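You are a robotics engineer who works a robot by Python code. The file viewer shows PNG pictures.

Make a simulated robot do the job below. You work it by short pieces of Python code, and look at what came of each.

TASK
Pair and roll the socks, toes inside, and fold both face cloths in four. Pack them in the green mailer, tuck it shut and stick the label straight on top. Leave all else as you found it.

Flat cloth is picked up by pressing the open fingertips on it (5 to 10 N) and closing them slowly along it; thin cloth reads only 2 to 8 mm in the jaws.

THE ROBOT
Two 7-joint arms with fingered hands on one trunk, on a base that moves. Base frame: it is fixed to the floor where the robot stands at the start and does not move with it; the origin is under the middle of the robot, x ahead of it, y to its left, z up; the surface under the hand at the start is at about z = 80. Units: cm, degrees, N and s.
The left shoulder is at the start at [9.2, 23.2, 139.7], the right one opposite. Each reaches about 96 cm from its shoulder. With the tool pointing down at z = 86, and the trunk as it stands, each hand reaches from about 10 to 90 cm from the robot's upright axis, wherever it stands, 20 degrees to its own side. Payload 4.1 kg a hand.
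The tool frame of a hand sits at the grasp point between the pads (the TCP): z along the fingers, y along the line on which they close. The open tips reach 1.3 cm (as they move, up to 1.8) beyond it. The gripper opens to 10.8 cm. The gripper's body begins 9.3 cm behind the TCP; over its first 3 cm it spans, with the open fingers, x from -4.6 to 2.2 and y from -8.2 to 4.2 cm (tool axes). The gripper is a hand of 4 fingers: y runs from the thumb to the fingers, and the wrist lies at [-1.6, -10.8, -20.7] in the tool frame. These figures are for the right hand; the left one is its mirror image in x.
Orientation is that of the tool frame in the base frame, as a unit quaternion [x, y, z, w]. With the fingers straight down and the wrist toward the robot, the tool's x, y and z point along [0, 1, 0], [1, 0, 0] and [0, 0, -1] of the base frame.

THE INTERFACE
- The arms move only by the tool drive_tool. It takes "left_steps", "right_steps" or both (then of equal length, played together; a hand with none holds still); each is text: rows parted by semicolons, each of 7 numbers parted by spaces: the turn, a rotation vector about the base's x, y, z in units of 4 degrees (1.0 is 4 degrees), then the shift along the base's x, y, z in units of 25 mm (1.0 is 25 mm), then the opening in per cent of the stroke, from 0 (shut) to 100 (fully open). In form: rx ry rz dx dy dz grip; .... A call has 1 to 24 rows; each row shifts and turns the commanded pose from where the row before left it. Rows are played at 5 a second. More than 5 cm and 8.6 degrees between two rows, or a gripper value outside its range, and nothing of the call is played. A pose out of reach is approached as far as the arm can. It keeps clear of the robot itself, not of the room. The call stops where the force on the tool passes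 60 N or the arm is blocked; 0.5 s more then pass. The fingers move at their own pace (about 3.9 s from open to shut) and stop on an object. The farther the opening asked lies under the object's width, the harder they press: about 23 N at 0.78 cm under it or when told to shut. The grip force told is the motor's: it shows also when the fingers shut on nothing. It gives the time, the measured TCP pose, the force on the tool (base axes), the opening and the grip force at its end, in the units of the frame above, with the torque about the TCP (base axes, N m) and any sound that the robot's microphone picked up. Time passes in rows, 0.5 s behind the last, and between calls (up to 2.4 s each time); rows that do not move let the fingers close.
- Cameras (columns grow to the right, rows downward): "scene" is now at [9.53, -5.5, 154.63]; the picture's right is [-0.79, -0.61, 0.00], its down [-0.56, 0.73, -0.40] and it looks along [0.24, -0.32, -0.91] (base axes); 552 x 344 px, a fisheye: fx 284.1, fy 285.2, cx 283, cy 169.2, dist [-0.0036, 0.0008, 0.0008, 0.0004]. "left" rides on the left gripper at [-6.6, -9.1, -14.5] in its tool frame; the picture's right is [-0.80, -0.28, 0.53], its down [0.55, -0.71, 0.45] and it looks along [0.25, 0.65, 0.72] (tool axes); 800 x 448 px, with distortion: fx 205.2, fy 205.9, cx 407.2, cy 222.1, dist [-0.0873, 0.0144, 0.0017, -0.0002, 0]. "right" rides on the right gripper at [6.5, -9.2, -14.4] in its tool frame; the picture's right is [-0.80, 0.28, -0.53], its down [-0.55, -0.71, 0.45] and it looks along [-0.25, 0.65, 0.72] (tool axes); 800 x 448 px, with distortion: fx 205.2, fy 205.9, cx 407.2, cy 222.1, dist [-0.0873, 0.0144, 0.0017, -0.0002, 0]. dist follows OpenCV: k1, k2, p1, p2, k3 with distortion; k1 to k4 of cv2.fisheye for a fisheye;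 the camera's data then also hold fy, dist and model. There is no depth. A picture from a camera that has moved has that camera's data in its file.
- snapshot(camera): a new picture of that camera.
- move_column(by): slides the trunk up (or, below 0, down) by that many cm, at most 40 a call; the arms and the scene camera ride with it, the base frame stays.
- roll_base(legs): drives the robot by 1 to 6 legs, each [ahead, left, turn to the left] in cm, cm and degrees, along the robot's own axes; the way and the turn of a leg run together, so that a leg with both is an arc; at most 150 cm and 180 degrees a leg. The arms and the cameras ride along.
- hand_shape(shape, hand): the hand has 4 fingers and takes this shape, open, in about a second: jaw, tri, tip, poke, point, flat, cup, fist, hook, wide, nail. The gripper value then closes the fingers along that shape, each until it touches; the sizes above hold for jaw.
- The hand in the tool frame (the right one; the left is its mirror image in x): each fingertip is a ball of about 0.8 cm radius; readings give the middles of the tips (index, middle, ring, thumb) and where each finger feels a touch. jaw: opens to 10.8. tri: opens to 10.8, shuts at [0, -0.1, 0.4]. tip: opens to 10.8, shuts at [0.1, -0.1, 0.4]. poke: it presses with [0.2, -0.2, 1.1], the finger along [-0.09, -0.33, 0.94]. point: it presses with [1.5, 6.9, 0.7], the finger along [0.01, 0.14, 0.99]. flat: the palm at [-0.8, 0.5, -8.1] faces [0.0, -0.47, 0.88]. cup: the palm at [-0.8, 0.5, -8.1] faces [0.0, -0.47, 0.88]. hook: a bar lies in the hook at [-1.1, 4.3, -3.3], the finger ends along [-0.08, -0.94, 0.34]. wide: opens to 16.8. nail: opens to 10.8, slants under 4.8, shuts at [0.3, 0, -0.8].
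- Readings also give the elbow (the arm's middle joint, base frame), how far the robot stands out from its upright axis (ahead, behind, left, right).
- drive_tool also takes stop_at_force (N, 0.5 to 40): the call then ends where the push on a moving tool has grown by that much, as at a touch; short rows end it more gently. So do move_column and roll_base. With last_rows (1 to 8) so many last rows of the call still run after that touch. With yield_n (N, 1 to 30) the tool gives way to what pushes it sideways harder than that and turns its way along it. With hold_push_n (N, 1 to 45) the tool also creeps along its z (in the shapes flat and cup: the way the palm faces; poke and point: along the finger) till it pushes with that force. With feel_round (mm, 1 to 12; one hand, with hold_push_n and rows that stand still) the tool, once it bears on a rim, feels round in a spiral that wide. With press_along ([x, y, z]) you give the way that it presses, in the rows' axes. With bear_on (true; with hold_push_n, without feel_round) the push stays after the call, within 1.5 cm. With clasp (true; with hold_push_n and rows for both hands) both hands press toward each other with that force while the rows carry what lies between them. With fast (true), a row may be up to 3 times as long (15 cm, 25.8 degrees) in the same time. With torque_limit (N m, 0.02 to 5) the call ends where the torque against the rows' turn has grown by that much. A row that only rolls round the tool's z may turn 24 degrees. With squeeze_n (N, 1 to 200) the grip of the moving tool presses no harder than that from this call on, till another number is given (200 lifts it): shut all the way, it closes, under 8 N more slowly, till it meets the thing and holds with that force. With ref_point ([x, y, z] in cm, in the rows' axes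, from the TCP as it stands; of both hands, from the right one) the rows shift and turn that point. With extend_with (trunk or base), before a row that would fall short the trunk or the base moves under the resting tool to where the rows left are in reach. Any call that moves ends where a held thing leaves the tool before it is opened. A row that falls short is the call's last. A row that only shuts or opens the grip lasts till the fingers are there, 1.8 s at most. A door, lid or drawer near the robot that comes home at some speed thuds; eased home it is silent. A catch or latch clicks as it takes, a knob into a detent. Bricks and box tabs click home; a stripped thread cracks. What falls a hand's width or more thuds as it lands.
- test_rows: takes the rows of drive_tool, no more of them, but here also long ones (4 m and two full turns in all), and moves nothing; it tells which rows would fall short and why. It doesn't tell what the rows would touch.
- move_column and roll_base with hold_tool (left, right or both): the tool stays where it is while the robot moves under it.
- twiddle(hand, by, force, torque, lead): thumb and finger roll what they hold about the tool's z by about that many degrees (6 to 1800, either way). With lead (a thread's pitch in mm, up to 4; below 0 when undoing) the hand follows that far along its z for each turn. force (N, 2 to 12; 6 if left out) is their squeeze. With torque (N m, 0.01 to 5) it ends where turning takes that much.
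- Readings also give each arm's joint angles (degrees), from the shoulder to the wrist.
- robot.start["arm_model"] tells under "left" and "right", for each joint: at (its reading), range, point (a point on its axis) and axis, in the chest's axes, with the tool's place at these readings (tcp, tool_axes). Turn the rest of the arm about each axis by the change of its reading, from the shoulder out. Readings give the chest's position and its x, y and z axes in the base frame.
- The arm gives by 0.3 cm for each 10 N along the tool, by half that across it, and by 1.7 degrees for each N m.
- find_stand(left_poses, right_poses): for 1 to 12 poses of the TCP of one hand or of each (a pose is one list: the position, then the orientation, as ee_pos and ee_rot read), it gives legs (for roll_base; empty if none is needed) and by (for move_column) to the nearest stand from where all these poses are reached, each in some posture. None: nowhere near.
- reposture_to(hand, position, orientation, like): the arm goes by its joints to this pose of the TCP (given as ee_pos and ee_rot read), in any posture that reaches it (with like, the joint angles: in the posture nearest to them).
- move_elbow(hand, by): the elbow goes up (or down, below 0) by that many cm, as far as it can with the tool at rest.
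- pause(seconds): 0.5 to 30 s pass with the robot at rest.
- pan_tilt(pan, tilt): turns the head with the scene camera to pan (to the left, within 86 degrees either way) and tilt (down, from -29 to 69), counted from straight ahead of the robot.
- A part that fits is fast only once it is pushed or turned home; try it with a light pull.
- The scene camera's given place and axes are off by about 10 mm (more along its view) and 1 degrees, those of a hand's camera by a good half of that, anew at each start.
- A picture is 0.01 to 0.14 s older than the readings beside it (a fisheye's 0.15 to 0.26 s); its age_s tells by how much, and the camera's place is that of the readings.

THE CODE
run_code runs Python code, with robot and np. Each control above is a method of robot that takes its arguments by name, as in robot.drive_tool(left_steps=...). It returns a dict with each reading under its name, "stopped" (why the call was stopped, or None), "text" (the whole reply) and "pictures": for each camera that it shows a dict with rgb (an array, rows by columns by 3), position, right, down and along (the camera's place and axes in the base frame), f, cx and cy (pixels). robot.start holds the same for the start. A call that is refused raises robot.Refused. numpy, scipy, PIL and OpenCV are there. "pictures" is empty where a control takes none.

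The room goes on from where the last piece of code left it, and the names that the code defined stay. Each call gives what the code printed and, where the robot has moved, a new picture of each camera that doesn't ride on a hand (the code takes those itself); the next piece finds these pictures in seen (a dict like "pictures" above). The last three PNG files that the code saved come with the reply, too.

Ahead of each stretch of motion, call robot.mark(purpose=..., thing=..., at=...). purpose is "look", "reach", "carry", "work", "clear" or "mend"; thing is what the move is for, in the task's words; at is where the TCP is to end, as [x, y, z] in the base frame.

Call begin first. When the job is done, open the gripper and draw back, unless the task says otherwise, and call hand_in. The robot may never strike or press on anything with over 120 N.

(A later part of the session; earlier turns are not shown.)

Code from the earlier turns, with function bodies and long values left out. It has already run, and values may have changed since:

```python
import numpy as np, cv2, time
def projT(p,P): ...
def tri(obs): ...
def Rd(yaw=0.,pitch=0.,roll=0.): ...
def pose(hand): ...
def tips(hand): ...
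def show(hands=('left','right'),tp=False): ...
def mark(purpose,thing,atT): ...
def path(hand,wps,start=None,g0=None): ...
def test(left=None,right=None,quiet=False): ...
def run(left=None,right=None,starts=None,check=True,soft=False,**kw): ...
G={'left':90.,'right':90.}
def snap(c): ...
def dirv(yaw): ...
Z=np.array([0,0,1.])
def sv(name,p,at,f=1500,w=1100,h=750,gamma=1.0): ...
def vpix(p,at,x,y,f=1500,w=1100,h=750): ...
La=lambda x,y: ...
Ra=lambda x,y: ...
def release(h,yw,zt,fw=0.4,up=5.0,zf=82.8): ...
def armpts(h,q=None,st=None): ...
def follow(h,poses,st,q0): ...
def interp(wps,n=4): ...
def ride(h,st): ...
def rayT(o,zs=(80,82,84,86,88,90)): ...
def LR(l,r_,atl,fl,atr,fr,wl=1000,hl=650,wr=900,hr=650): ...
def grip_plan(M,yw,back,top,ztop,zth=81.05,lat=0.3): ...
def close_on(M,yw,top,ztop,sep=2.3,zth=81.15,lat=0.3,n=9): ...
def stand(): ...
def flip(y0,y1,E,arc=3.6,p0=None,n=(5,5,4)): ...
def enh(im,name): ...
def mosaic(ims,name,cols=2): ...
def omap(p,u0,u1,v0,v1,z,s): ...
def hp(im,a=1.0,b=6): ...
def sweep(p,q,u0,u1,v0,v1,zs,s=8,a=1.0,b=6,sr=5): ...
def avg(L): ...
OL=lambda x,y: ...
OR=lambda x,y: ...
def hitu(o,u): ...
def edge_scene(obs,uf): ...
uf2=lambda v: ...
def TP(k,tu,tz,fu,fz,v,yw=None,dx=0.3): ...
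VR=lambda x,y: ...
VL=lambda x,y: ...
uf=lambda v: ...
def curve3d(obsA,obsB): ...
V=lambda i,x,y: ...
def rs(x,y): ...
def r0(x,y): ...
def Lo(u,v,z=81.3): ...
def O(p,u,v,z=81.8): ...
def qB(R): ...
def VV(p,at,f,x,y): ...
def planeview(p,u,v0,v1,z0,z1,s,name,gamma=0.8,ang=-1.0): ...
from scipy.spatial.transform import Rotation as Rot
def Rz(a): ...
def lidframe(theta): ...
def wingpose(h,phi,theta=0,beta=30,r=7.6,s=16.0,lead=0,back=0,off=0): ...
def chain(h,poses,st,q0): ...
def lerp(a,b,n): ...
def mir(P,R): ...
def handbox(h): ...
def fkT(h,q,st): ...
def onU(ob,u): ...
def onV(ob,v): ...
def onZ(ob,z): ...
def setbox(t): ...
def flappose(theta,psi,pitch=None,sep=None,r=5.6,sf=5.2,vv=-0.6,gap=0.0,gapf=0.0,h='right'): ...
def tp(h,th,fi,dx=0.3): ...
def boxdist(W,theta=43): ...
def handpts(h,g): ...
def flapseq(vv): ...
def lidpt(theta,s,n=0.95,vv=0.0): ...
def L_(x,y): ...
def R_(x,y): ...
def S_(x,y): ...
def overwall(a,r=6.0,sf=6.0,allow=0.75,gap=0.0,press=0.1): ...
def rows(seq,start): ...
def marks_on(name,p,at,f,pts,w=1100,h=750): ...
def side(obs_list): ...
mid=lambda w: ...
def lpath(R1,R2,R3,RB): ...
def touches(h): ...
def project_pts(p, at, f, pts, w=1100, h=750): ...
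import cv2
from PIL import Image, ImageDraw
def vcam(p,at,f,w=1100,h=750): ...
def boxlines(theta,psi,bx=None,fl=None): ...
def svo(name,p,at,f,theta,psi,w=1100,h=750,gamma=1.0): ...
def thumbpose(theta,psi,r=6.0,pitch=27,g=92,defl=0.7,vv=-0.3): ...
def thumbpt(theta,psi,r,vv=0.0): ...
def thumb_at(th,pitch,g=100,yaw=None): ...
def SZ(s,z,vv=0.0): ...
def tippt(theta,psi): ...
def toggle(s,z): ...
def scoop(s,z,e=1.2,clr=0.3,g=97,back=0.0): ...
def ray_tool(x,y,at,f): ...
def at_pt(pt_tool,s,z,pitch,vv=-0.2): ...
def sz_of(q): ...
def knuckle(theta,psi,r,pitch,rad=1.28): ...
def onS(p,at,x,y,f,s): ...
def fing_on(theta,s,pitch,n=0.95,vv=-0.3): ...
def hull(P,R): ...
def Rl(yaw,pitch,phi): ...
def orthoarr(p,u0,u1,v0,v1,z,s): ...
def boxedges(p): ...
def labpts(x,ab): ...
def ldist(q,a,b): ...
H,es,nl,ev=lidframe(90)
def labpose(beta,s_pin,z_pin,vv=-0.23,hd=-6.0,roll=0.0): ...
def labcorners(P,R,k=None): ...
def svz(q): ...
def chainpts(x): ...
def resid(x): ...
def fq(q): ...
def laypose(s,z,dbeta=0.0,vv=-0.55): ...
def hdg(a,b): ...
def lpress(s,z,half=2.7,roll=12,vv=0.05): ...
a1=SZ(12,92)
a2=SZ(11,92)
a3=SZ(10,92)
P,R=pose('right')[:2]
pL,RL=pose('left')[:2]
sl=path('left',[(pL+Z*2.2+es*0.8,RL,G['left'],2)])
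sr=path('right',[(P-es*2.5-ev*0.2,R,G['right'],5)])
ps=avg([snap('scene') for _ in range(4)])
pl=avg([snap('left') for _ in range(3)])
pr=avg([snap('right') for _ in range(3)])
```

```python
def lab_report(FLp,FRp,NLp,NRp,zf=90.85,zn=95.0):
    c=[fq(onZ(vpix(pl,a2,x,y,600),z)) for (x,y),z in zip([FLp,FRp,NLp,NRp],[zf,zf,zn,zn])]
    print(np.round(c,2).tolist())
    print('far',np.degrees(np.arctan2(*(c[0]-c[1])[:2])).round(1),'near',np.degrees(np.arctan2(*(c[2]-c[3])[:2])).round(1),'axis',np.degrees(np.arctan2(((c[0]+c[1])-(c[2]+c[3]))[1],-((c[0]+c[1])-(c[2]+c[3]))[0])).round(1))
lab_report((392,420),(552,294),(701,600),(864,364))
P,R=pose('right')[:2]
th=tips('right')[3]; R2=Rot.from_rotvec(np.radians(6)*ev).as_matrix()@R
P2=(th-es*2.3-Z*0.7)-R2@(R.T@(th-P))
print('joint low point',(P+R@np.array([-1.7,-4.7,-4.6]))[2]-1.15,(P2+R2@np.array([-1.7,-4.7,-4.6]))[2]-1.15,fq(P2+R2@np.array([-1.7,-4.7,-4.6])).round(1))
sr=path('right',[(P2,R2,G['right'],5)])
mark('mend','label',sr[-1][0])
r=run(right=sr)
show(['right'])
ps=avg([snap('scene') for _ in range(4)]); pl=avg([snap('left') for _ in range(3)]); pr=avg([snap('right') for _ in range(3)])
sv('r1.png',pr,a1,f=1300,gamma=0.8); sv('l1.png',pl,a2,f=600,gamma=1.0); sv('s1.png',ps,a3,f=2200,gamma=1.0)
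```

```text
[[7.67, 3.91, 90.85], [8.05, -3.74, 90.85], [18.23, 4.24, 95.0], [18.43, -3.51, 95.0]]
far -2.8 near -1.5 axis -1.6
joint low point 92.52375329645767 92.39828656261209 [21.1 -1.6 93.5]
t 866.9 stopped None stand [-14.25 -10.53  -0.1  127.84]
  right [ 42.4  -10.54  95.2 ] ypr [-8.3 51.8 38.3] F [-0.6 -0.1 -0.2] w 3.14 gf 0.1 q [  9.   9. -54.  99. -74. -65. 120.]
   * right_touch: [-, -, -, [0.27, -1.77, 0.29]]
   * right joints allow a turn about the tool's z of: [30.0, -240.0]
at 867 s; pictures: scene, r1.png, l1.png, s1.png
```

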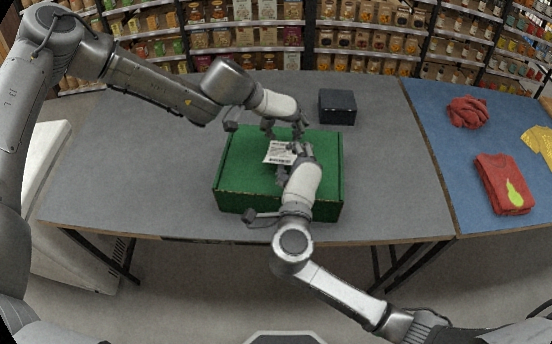

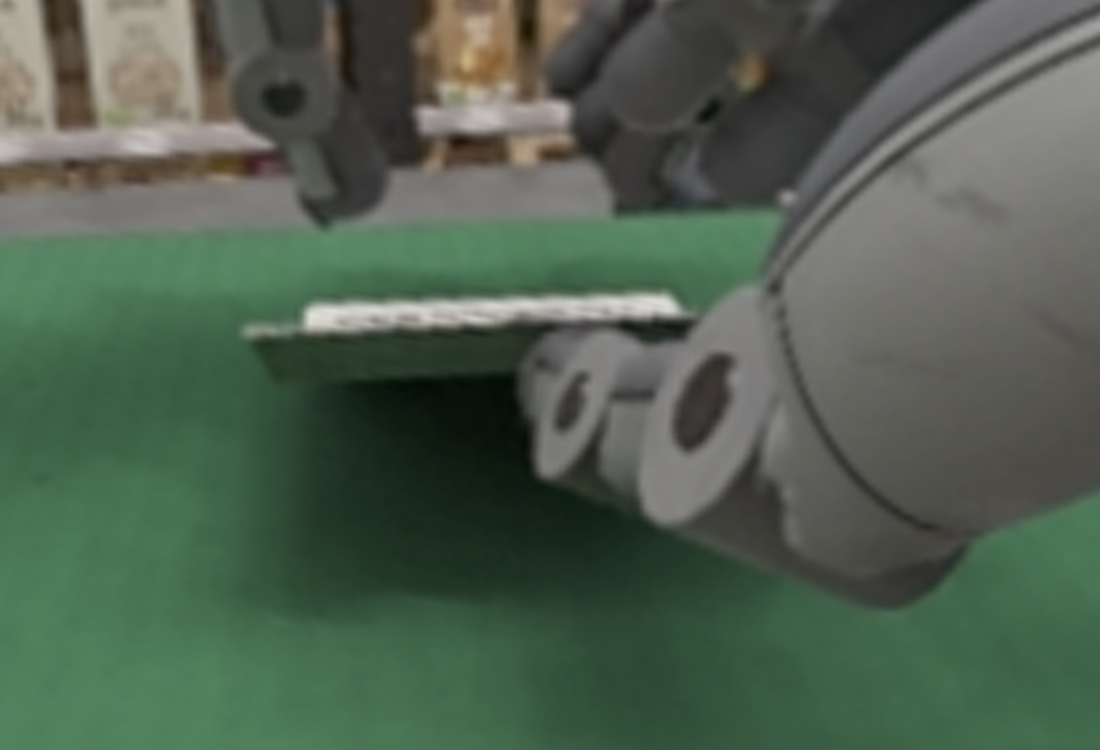

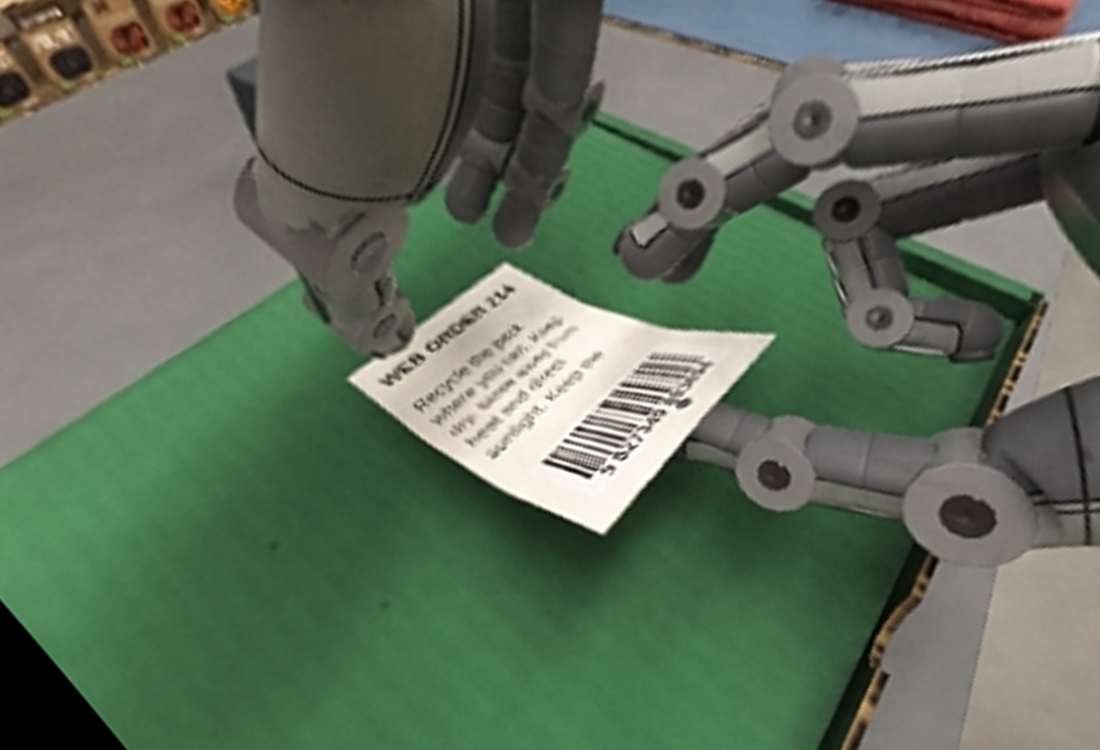

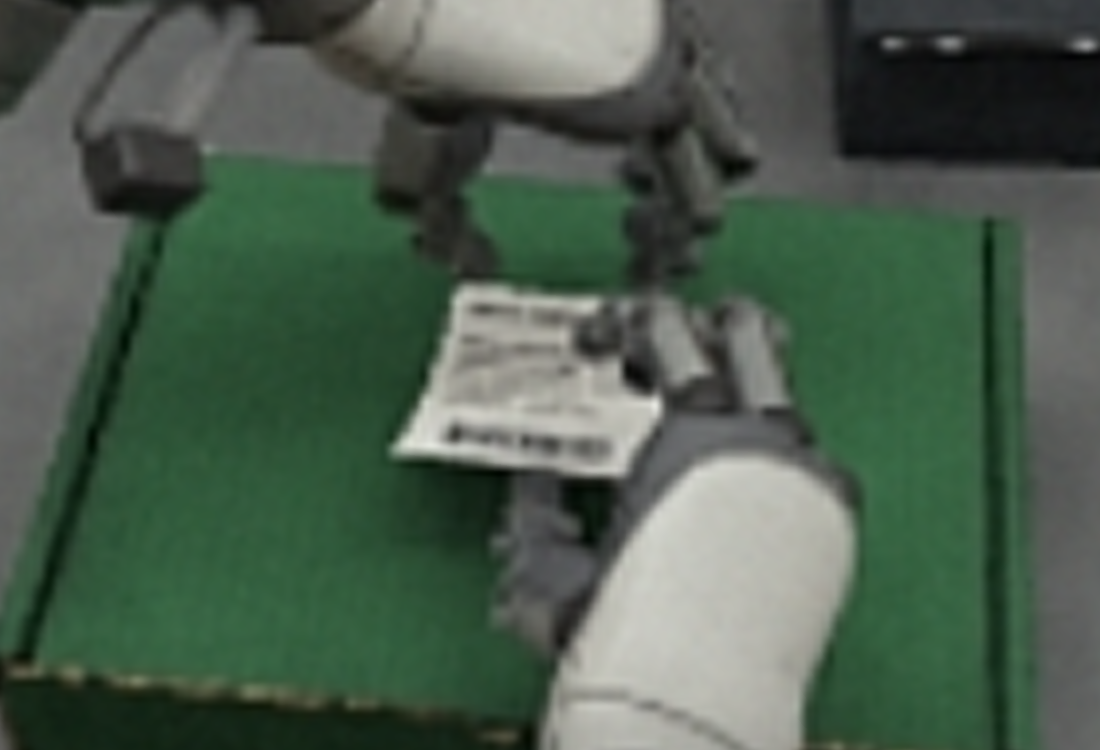

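```python
lab_report((348,379),(505,263),(604,536),(777,334),zf=90.95,zn=94.4)
a,b=[onZ(vpix(pl,a2,x,y,600),91.05) for x,y in [(0,467),(303,279)]]; print(' back edge',fq(a).round(2),fq(b).round(2),hdg(a,b))
a,b=[onZ(vpix(pl,a2,x,y,600),91.05) for x,y in [(851,748),(1040,305)]]; print(' front wall',fq(a).round(2),fq(b).round(2),hdg(a,b))
for nm,obs in [('FL',[vpix(pl,a2,348,379,600),vpix(ps,a3,457,284,2200),vpix(pr,a1,305,303,1300)]),('FR',[vpix(pl,a2,505,263,600),vpix(pr,a1,670,291,1300)]),('NL',[vpix(pl,a2,604,536,600),vpix(ps,a3,390,454,2200),vpix(pr,a1,243,331,1300)])]:
    t=tri(obs); print(nm,fq(t[0]).round(2),t[1])
print(fq(tips('right')[3]).round(2),[fq(t).round(2) for t in tips('right')[:2]])
```

```text
[[5.36, 3.76, 90.95], [5.6, -3.84, 90.95], [15.89, 4.15, 94.4], [16.16, -3.65, 94.4]]
far -1.8 near -2.0 axis -1.6
 back edge [ 0.   12.47 91.05] [ 0.31  1.77 91.05] -1.63
 front wall [22.49  3.4  91.05] [ 22.43 -14.44  91.05] 0.19
FL [ 5.47  3.9  91.12] [0.09, 0.17, 0.25]
FR [ 5.75 -3.62 91.09] [0.08, 0.08]
NL [15.96  4.3  94.6 ] [0.07, 0.1, 0.15]
[15.71  0.03 93.61] [array([12.77, -1.49, 96.96]), array([12.87, -2.95, 95.84])]
at 867 s; pictures: none, as the robot has not moved
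```

```python
P,R=pose('right')[:2]; pL,RL=pose('left')[:2]
th=tips('right')[3]; Rz_=Rot.from_rotvec(np.radians(1.3)*Z).as_matrix()
tl=tips('left'); zt=(tl[0][2]+tl[3][2])/2
sr=path('right',[(th+Rz_@(P-th),Rz_@R,G['right'],2)])
Pdn=pL-Z*(zt-91.62)+es*0.2
sl=path('left',[(pL-Z*1.2+es*0.2,RL,G['left'],2),(Pdn+Z*0.5,RL,G['left'],2),(Pdn,RL,G['left'],3)]); sl+=[sl[-1]]*2
mark('work','label (press its far end on)',Pdn)
r=run(left=sl,right=sr)
show(); print([fq(t).round(2) for t in tips('left')],[None if t is None else fq(t).round(2) for t in touches('left')])
ps=avg([snap('scene') for _ in range(4)]); pl=avg([snap('left') for _ in range(3)]); pr=avg([snap('right') for _ in range(3)])
sv('r1.png',pr,SZ(21,90.5,6),f=600,gamma=0.7); sv('l1.png',pl,a2,f=600,gamma=1.0); sv('l2.png',pl,SZ(19,91,-14),f=1800,gamma=0.7)
```

```text
t 869.2 stopped None stand [-14.33 -10.54  -0.1  127.84]
  left [ 49.92 -10.02  92.32] ypr [-84.    3.4  12.1] F [-0.7  0.6  7. ] w 4.02 gf 0.1 q [  91.   40. -123.   94.   15.    3.   60.]
  right [ 42.35 -10.56  95.25] ypr [-7.  51.8 38.2] F [-1.4 -3.2 -0.9] w 2.88 gf 0.0 q [  9.  10. -54. 100. -73. -64. 120.]
   * left_mean force: [-0.49, 0.68, 6.67]
   * left_touch: [-, -, -, [-0.3, -3.17, 1.21]]
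   * right_mean force: [-2.21, -2.19, -1.01]
   * right_touch: [-, -, -, [0.22, -1.66, 0.6]]
   * left joints allow a turn about the tool's z of: [180.0, -170.0]
   * right joints allow a turn about the tool's z of: [30.0, -250.0]
[array([ 7.45, -2.73, 91.93]), array([ 5.54, -2.48, 92.34]), array([ 3.99, -2.09, 93.07]), array([ 7.48,  2.88, 91.86])] [None, None, None, array([ 7.78,  3.16, 90.89])]
at 869 s; pictures: scene, r1.png, l1.png, l2.png
```

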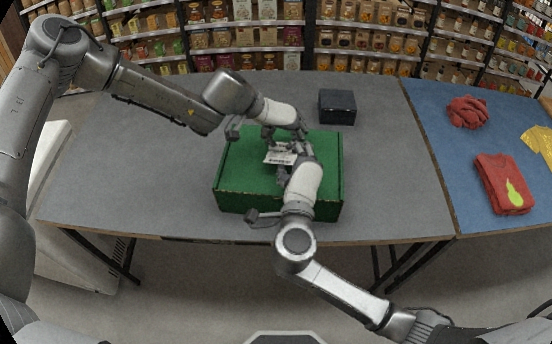

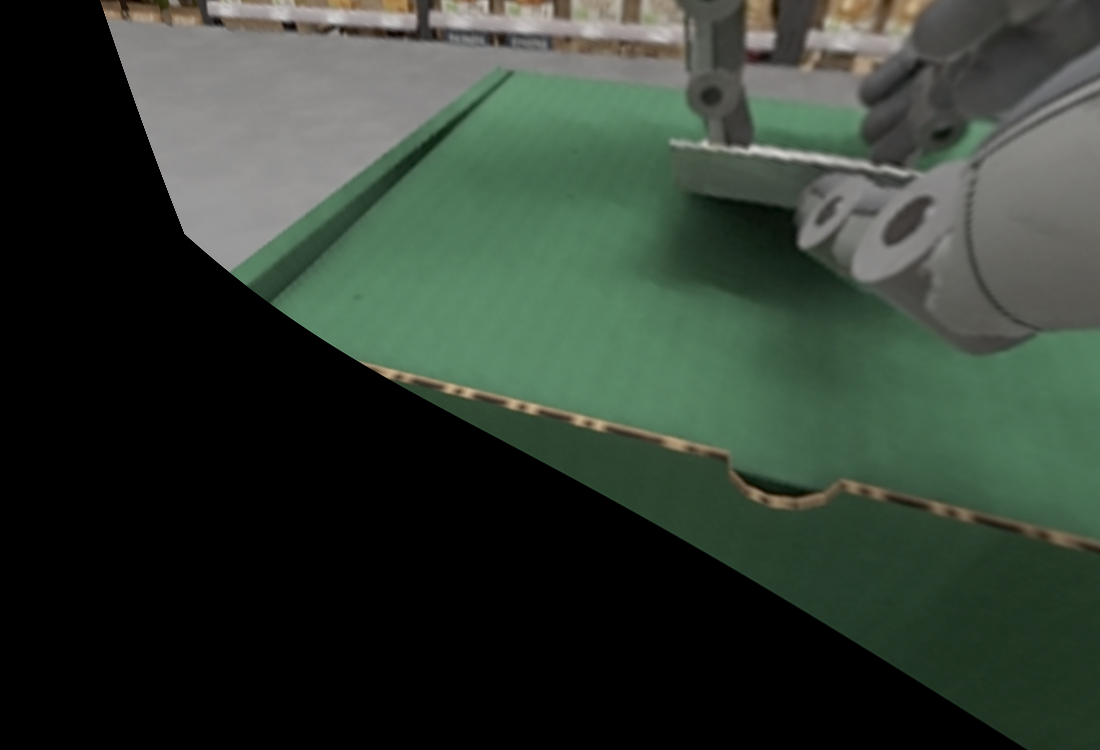

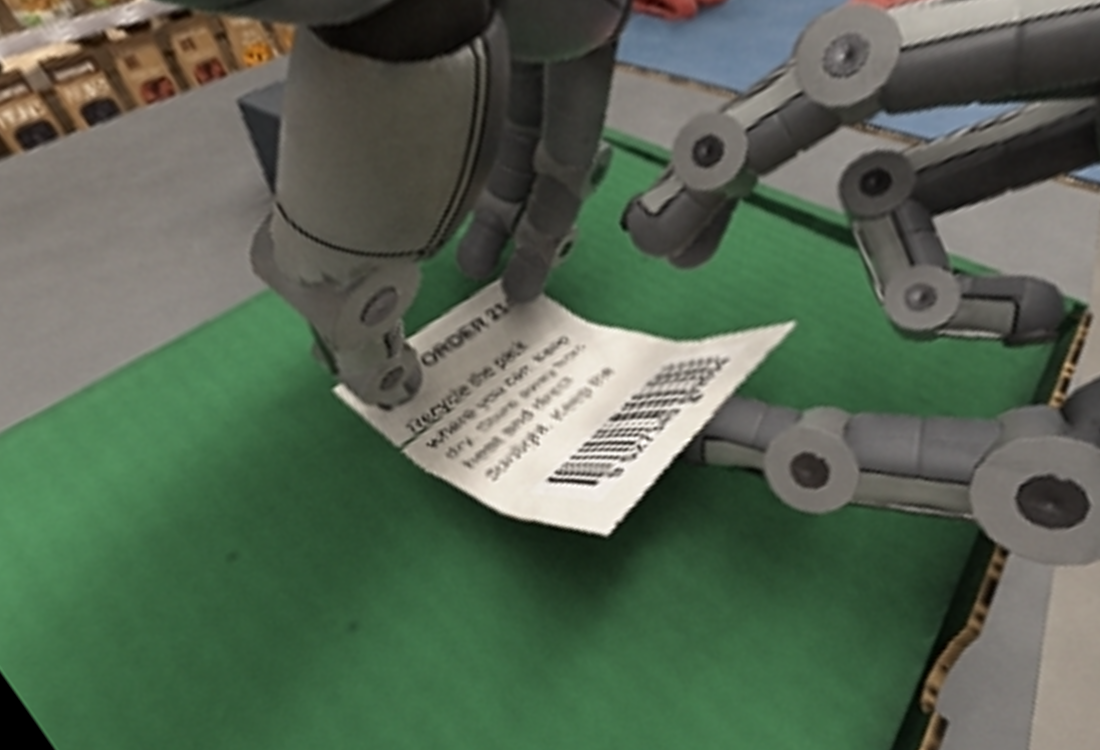

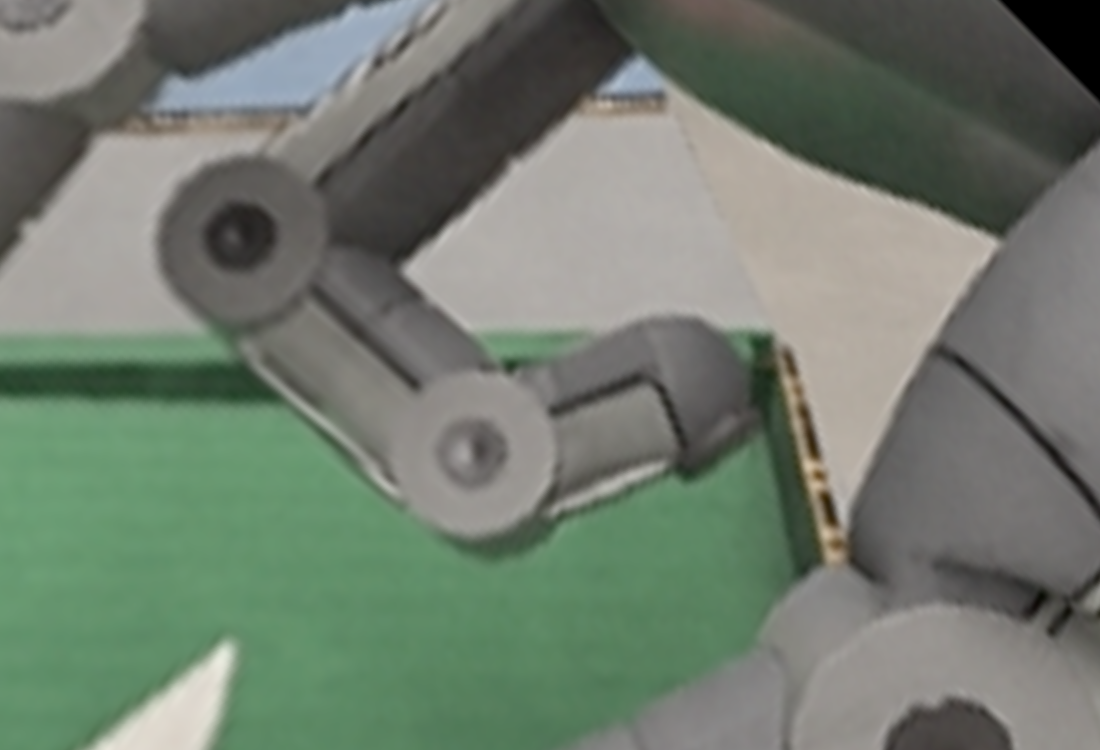

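```python
P,R=pose('right')[:2]
sr=path('right',[(P+es*1.5-Z*0.4,R,G['right'],3),(P+es*3.5-Z*0.2,R,G['right'],3),(P+es*5.5+Z*1.0,R,G['right'],2)])
mark('clear','label',sr[-1][0])
r=run(right=sr)
show(); print([fq(t).round(2) for t in tips('left')])
ps=avg([snap('scene') for _ in range(4)]); pl=avg([snap('left') for _ in range(3)]); pr=avg([snap('right') for _ in range(3)])
sv('r1.png',pr,a1,f=1300,gamma=0.8); sv('l1.png',pl,a2,f=600,gamma=1.0); sv('s1.png',ps,a3,f=2200,gamma=1.0)
```

```text
t 871.7 stopped None stand [-14.38 -10.55  -0.1  127.87]
  left [ 49.85 -10.11  92.34] ypr [-84.    3.5  12.2] F [-1.5 -1.1  6.8] w 4.02 gf 0.2 q [  91.   40. -123.   94.   15.    3.   60.]
  right [36.94 -9.95 96.27] ypr [-7.1 51.7 38.2] F [-0.1 -1.6 -1.8] w 3.1 gf 0.1 q [  4.  10. -58. 106. -76. -67. 117.]
   * left_touch: [-, -, -, [-0.18, -3.12, 1.24]]
   * right joints allow a turn about the tool's z of: [30.0, -230.0]
[array([ 7.51, -2.82, 91.96]), array([ 5.6 , -2.57, 92.37]), array([ 4.06, -2.18, 93.1 ]), array([ 7.54,  2.78, 91.87])]
at 872 s; pictures: scene, r1.png, l1.png, s1.png
```

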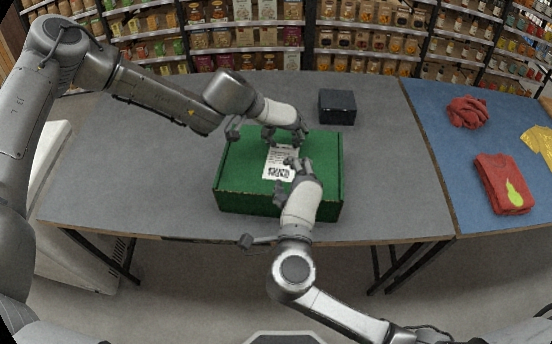

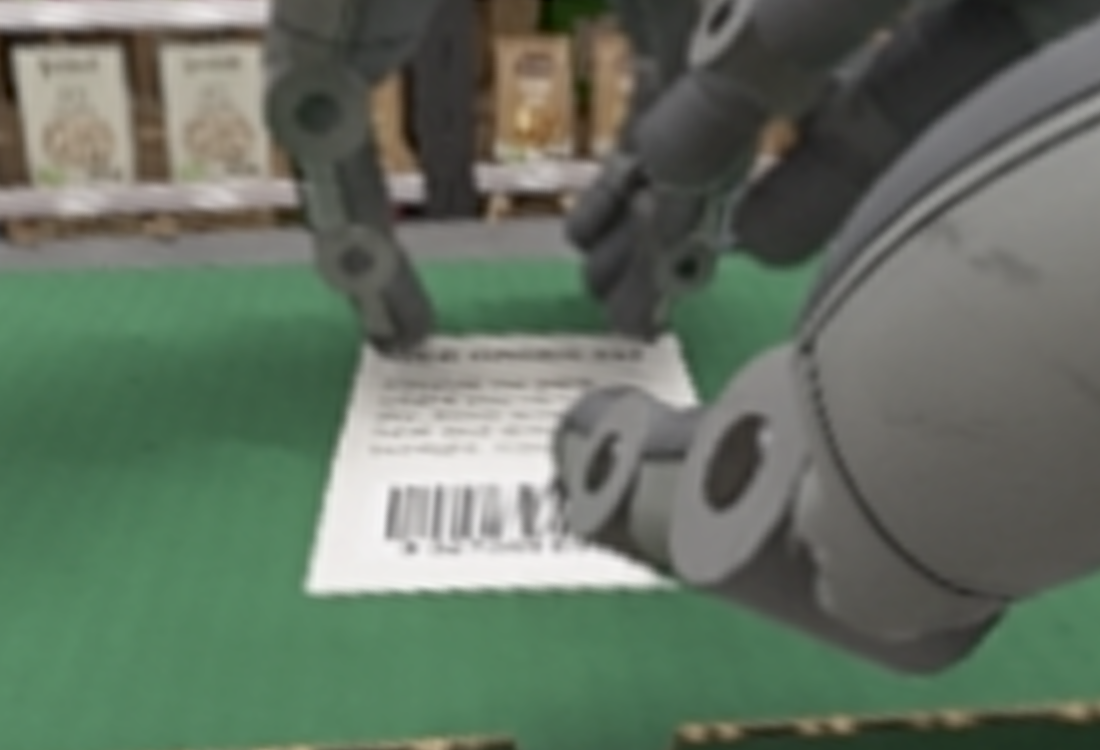

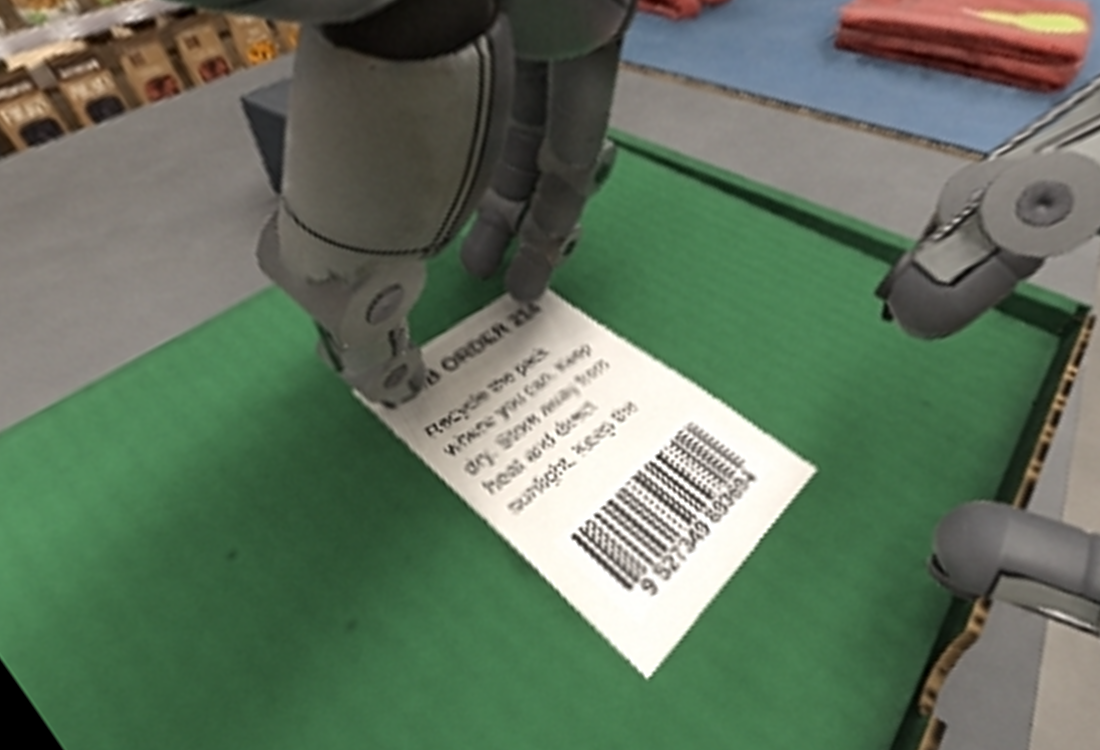

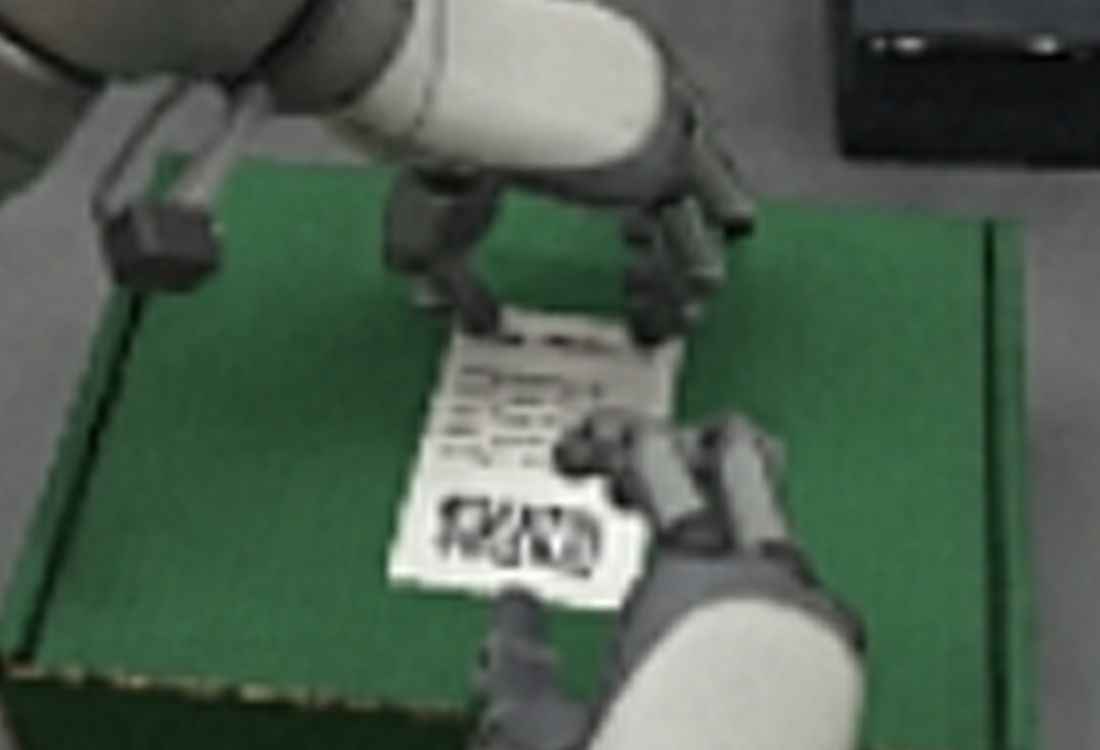

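```python
def lidz(s): return 91.15-s*0.9/22
def onlid(o):
    z=90.7
    for _ in range(4): q=fq(onZ(o,z)); z=lidz(q[0])+0.05
    return q
cl=[onlid(vpix(pl,a2,x,y,600)) for x,y in [(352,393),(549,289),(648,679),(818,468)]]; print('left',np.round(cl,2).tolist())
cs_=[onlid(vpix(ps,a3,x,y,2200)) for x,y in [(456,312),(686,335),(389,581),(628,612)]]; print('scene',np.round(cs_,2).tolist())
cr=[onlid(vpix(pr,a1,x,y,1300)) for x,y in [(366,342),(675,334),(305,593),(690,587)]]; print('right',np.round(cr,2).tolist())
for c in (cl,cs_,cr):
    print('far',np.degrees(np.arctan2(*(c[0]-c[1])[:2])).round(1),'near',np.degrees(np.arctan2(*(c[2]-c[3])[:2])).round(1),'leftedge',np.degrees(np.arctan2((c[0]-c[2])[1],-(c[0]-c[2])[0])).round(1),'rightedge',np.degrees(np.arctan2((c[1]-c[3])[1],-(c[1]-c[3])[0])).round(1))
print({k:round(v,2) for k,v in boxedges(ps).items()})
```

```text
left [[6.32, 3.69, 90.94], [7.58, -3.94, 90.89], [17.57, 4.39, 90.48], [18.08, -3.27, 90.46]]
scene [[6.54, 3.64, 90.93], [6.72, -4.29, 90.92], [17.75, 4.18, 90.47], [18.09, -3.32, 90.46]]
right [[6.53, 3.96, 90.93], [6.72, -3.69, 90.93], [17.68, 4.7, 90.48], [18.13, -1.72, 90.46]]
far -9.3 near -3.8 leftedge -3.5 rightedge -3.6
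far -1.4 near -2.6 leftedge -2.8 rightedge -4.9
far -1.4 near -4.0 leftedge -3.8 rightedge -9.8
{'back_hd': np.float64(-10.85), 'back_u': np.float64(61.82), 'left_hd': np.float64(5.34), 'left_v': np.float64(9.93), 'right_hd': np.float64(4.69), 'right_v': np.float64(-30.88)}
at 872 s; pictures: none, as the robot has not moved
```

```python
P,R=pose('right')[:2]; pL,RL=pose('left')[:2]; tl=tips('left')
piv=(tl[0]+tl[3])/2
# tilt about the thumb so that the index tip lands too, then turn +3 degrees about the middle of the two tips
Rt=Rot.from_rotvec(np.radians(3.6)*dirv(-6)).as_matrix()
p1=tl[3]+Rt@(pL-tl[3]); R1=Rt@RL
print('index dz',(Rt@(tl[0]-tl[3]))[2]-(tl[0]-tl[3])[2])
Rz_=Rot.from_rotvec(np.radians(3.0)*Z).as_matrix(); p2=piv+Rz_@(p1-piv); R2=Rz_@R1
sl=path('left',[(p1,R1,G['left'],2),(p1,R1,G['left'],1),(p2,R2,G['left'],4)]); sl+=[sl[-1]]*2
sr=path('right',[(np.array([33.,-18.,101.]),Rd(0,45,28),50,4),(np.array([32.,-31.,104.]),Rd(8,38,15),80,5)])
print(test(left=sl,right=sr))
mark('work','label (square it and press it on)',p2)
r=run(left=sl,right=sr)
show(); print([fq(t).round(2) for t in tips('left')])
ps=avg([snap('scene') for _ in range(6)]); pl=avg([snap('left') for _ in range(3)]); pr=avg([snap('right') for _ in range(3)])
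sv('l1.png',pl,a2,f=600,gamma=1.0); sv('s1.png',ps,a3,f=2200,gamma=1.0)
```

```text
index dz -0.3521864389567526
TEST(9 of 9 rows): right hand would fall short: row 9 (row 9: joint 4 at its end (1 is at the shoulder); short by 2.7 cm and 4.0 degrees; another posture of the arm reaches the last pose; with extend_with the robot looks for a place from which the rows are in reach)
False
TEST(9 of 9 rows): right hand would fall short: row 9 (row 9: joint 4 at its end (1 is at the shoulder); short by 2.7 cm and 4.0 degrees; another posture of the arm reaches the last pose; with extend_with the robot looks for a place from which the rows are in reach)
Traceback (most recent call last):
  File "code316", line 13, in <module>
    r=run(left=sl,right=sr)
Short: test says short; nothing moved
at 872 s; pictures: scene
```

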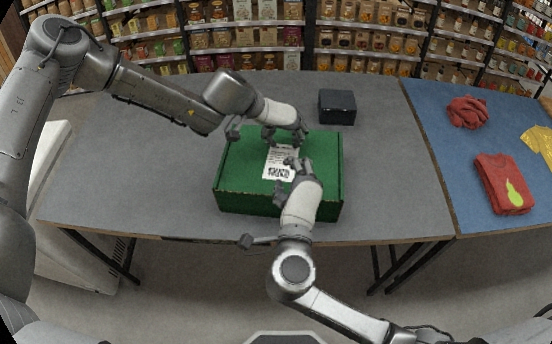

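```python
sr=path('right',[(np.array([36.5,-17.,101.]),Rd(0,48,30),50,4),(np.array([39.,-30.,104.]),Rd(10,42,18),80,5)])
print(test(left=sl,right=sr))
mark('work','label (square it and press it on)',p2)
r=run(left=sl,right=sr)
show(); print([fq(t).round(2) for t in tips('left')])
ps=avg([snap('scene') for _ in range(6)]); pl=avg([snap('left') for _ in range(3)]); pr=avg([snap('right') for _ in range(3)])
sv('l1.png',pl,a2,f=600,gamma=1.0); sv('s1.png',ps,a3,f=2200,gamma=1.0); sv('r1.png',pr,a1,f=1000,gamma=1.0)
```

```text
TEST(9 of 9 rows): every row is in reach
True
t 874.6 stopped None stand [-14.44 -10.66  -0.1  127.9 ]
  left [ 49.84 -10.31  92.4 ] ypr [-82.    0.4  12.6] F [-1.8  1.8 11.1] w 3.9 gf 0.1 q [  94.   38. -126.   95.   17.   -1.   63.]
  right [ 39.   -29.96 103.92] ypr [ 9.8 42.1 18.2] F [ 0.2 -1.4 -0.3] w 8.82 gf 0.1 q [  6.  54. -42. 136. -29. -50.  92.]
   * left_touch: [[-1.33, 2.78, 1.27], -, -, -]
   * left joints allow a turn about the tool's z of: [180.0, -160.0]
   * right joints allow a turn about the tool's z of: [80.0, -310.0]
[array([ 7.21, -2.95, 91.85]), array([ 5.47, -2.69, 92.28]), array([ 3.94, -2.27, 93.03]), array([ 7.66,  2.58, 92.08])]
at 875 s; pictures: scene, l1.png, s1.png, r1.png
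```

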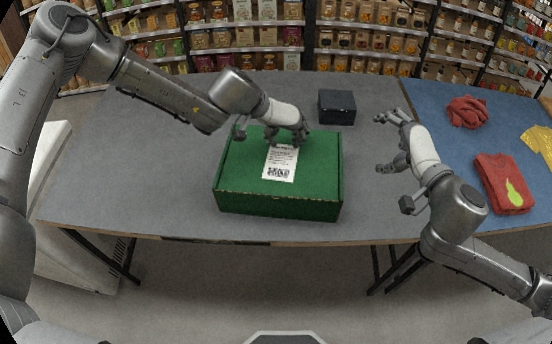

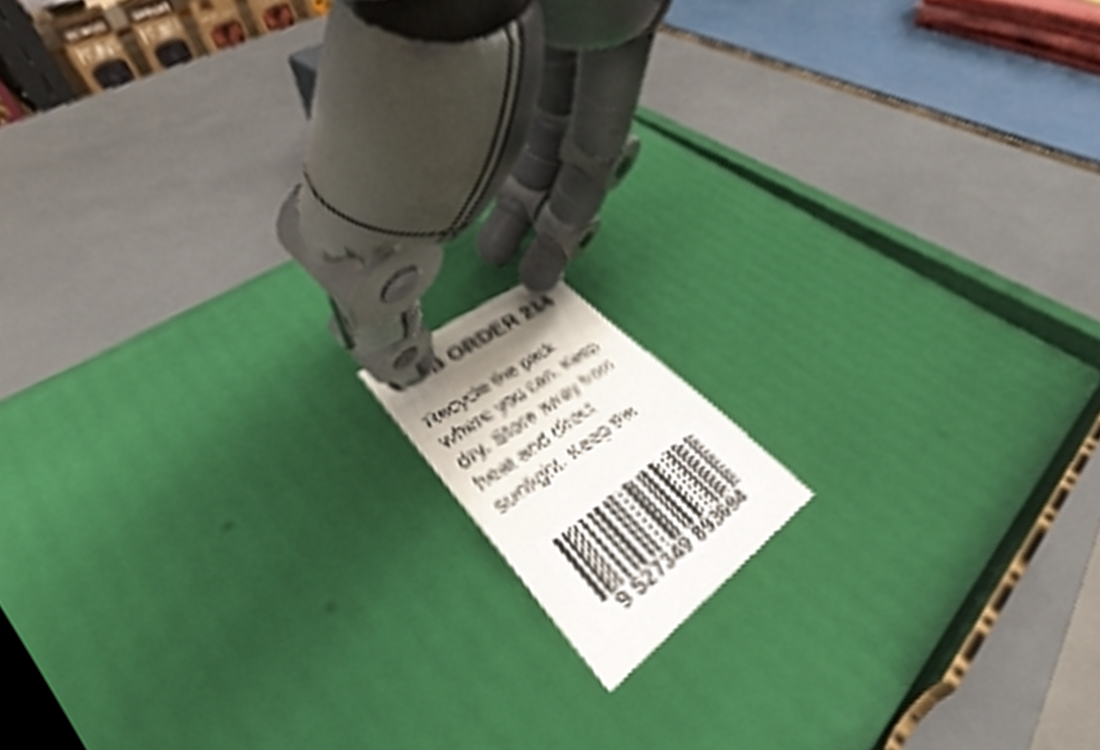

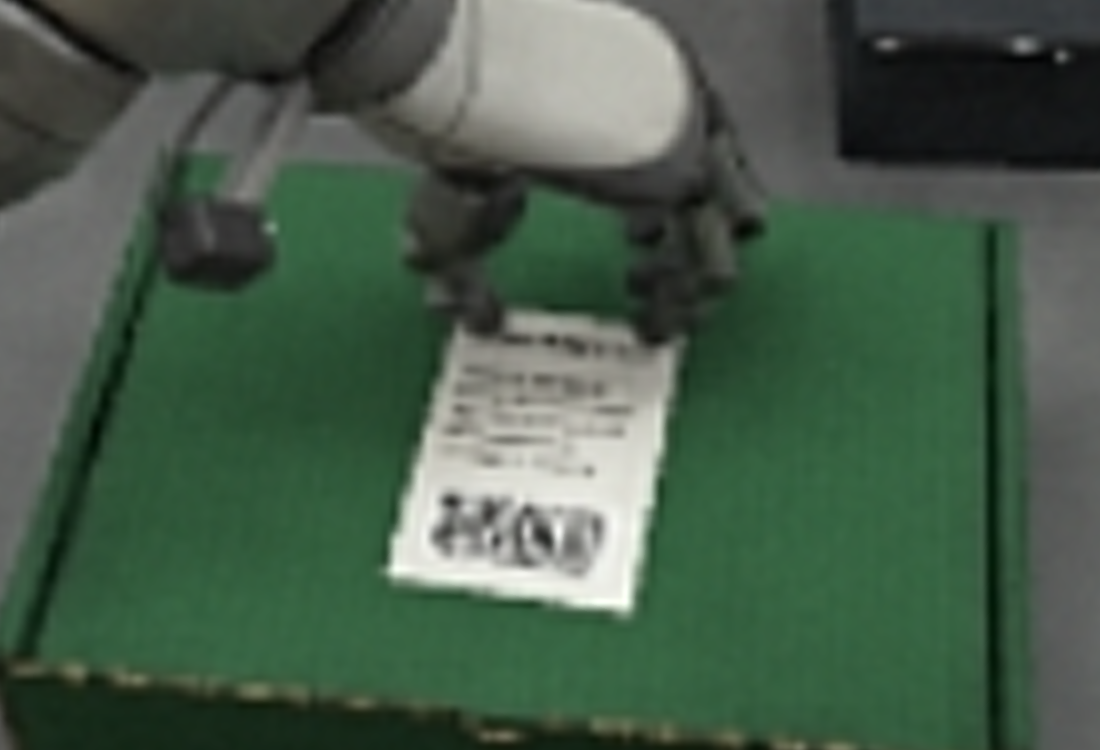

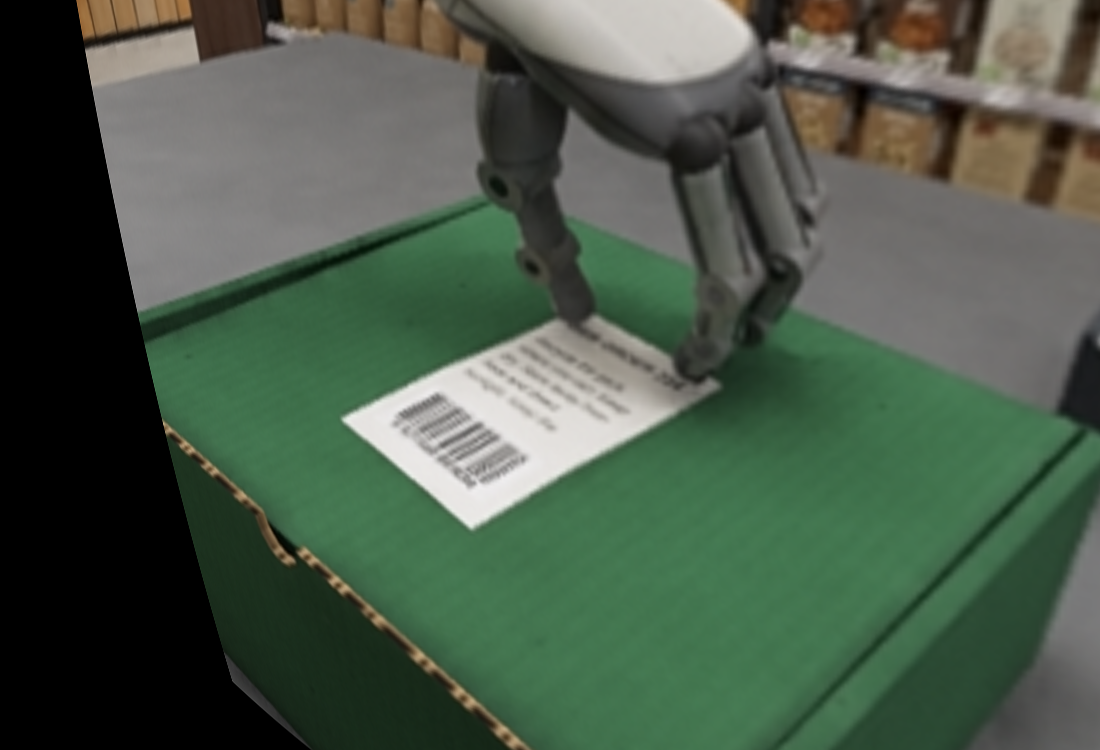

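```python
def lidview(p,s0=-2,s1=24,v0=-17,v1=17,sc=25,flat=None):
    ss=s0+(np.arange(int((s1-s0)*sc))+.5)/sc; vv=v1-(np.arange(int((v1-v0)*sc))+.5)/sc
    gi=np.linspace(0,len(ss)-1,25); gj=np.linspace(0,len(vv)-1,25)
    grid=np.array([[np.ravel(projT(p,SZ(np.interp(i,np.arange(len(ss)),ss),flat or lidz(np.interp(i,np.arange(len(ss)),ss)),np.interp(j,np.arange(len(vv)),vv))))[:2] for j in gj] for i in gi])
    from scipy.interpolate import RectBivariateSpline as RB_
    mx=RB_(gi,gj,grid[...,0])(np.arange(len(ss)),np.arange(len(vv))).astype(np.float32); my=RB_(gi,gj,grid[...,1])(np.arange(len(ss)),np.arange(len(vv))).astype(np.float32)
    return cv2.remap(p['rgb'],mx,my,cv2.INTER_CUBIC),ss,vv
def labedges(p,smin=10.0,smax=17.0):
    im,ss,vv=lidview(p); w=im[...,0].astype(float)
    Ls,Rs,Ns=[],[],[]
    for i,s in enumerate(ss):
        if smin<s<smax:
            for side,out in((1,Ls),(-1,Rs)):
                sel=np.where((vv*side>2.2)&(vv*side<6.2))[0]; row=w[i,sel]; 
                if side<0: row=row[::-1]; sel=sel[::-1]
                thr=(row[:8].mean()+row.max())/2; out.append((s,vv[sel[np.argmax(row>thr)]]))
    for j,v in enumerate(vv):
        if -2.6<v<3.4:
            sel=np.where((ss>16)&(ss<20.5))[0][::-1]; col=w[sel,j]; thr=(col[:8].mean()+col.max())/2; Ns.append((v,ss[sel[np.argmax(col>thr)]]))
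    l=np.polyfit(*np.array(Ls).T,1); r_=np.polyfit(*np.array(Rs).T,1); n=np.polyfit(*np.array(Ns).T,1)
    return dict(left=round(-np.degrees(np.arctan(l[0])),1),right=round(-np.degrees(np.arctan(r_[0])),1),near=round(np.degrees(np.arctan(n[0])),1),vc=round((np.polyval(l,12)+np.polyval(r_,12))/2,2),near_s=round(n[1],2))
for nm,p_ in (('scene',ps),('left',pl),('right',pr)):
    print(nm,labedges(p_)); Image.fromarray(lidview(p_)[0]).save(nm+'_lid.png')
```

```text
scene {'left': np.float64(-3.8), 'right': np.float64(-3.7), 'near': np.float64(-3.9), 'vc': np.float64(0.09), 'near_s': np.float64(17.83)}
left {'left': np.float64(-3.9), 'right': np.float64(-3.2), 'near': np.float64(-3.8), 'vc': np.float64(0.16), 'near_s': np.float64(17.83)}
right {'left': np.float64(-3.9), 'right': np.float64(-4.5), 'near': np.float64(-4.2), 'vc': np.float64(0.72), 'near_s': np.float64(17.9)}
at 875 s; pictures: scene_lid.png, left_lid.png, right_lid.png
```

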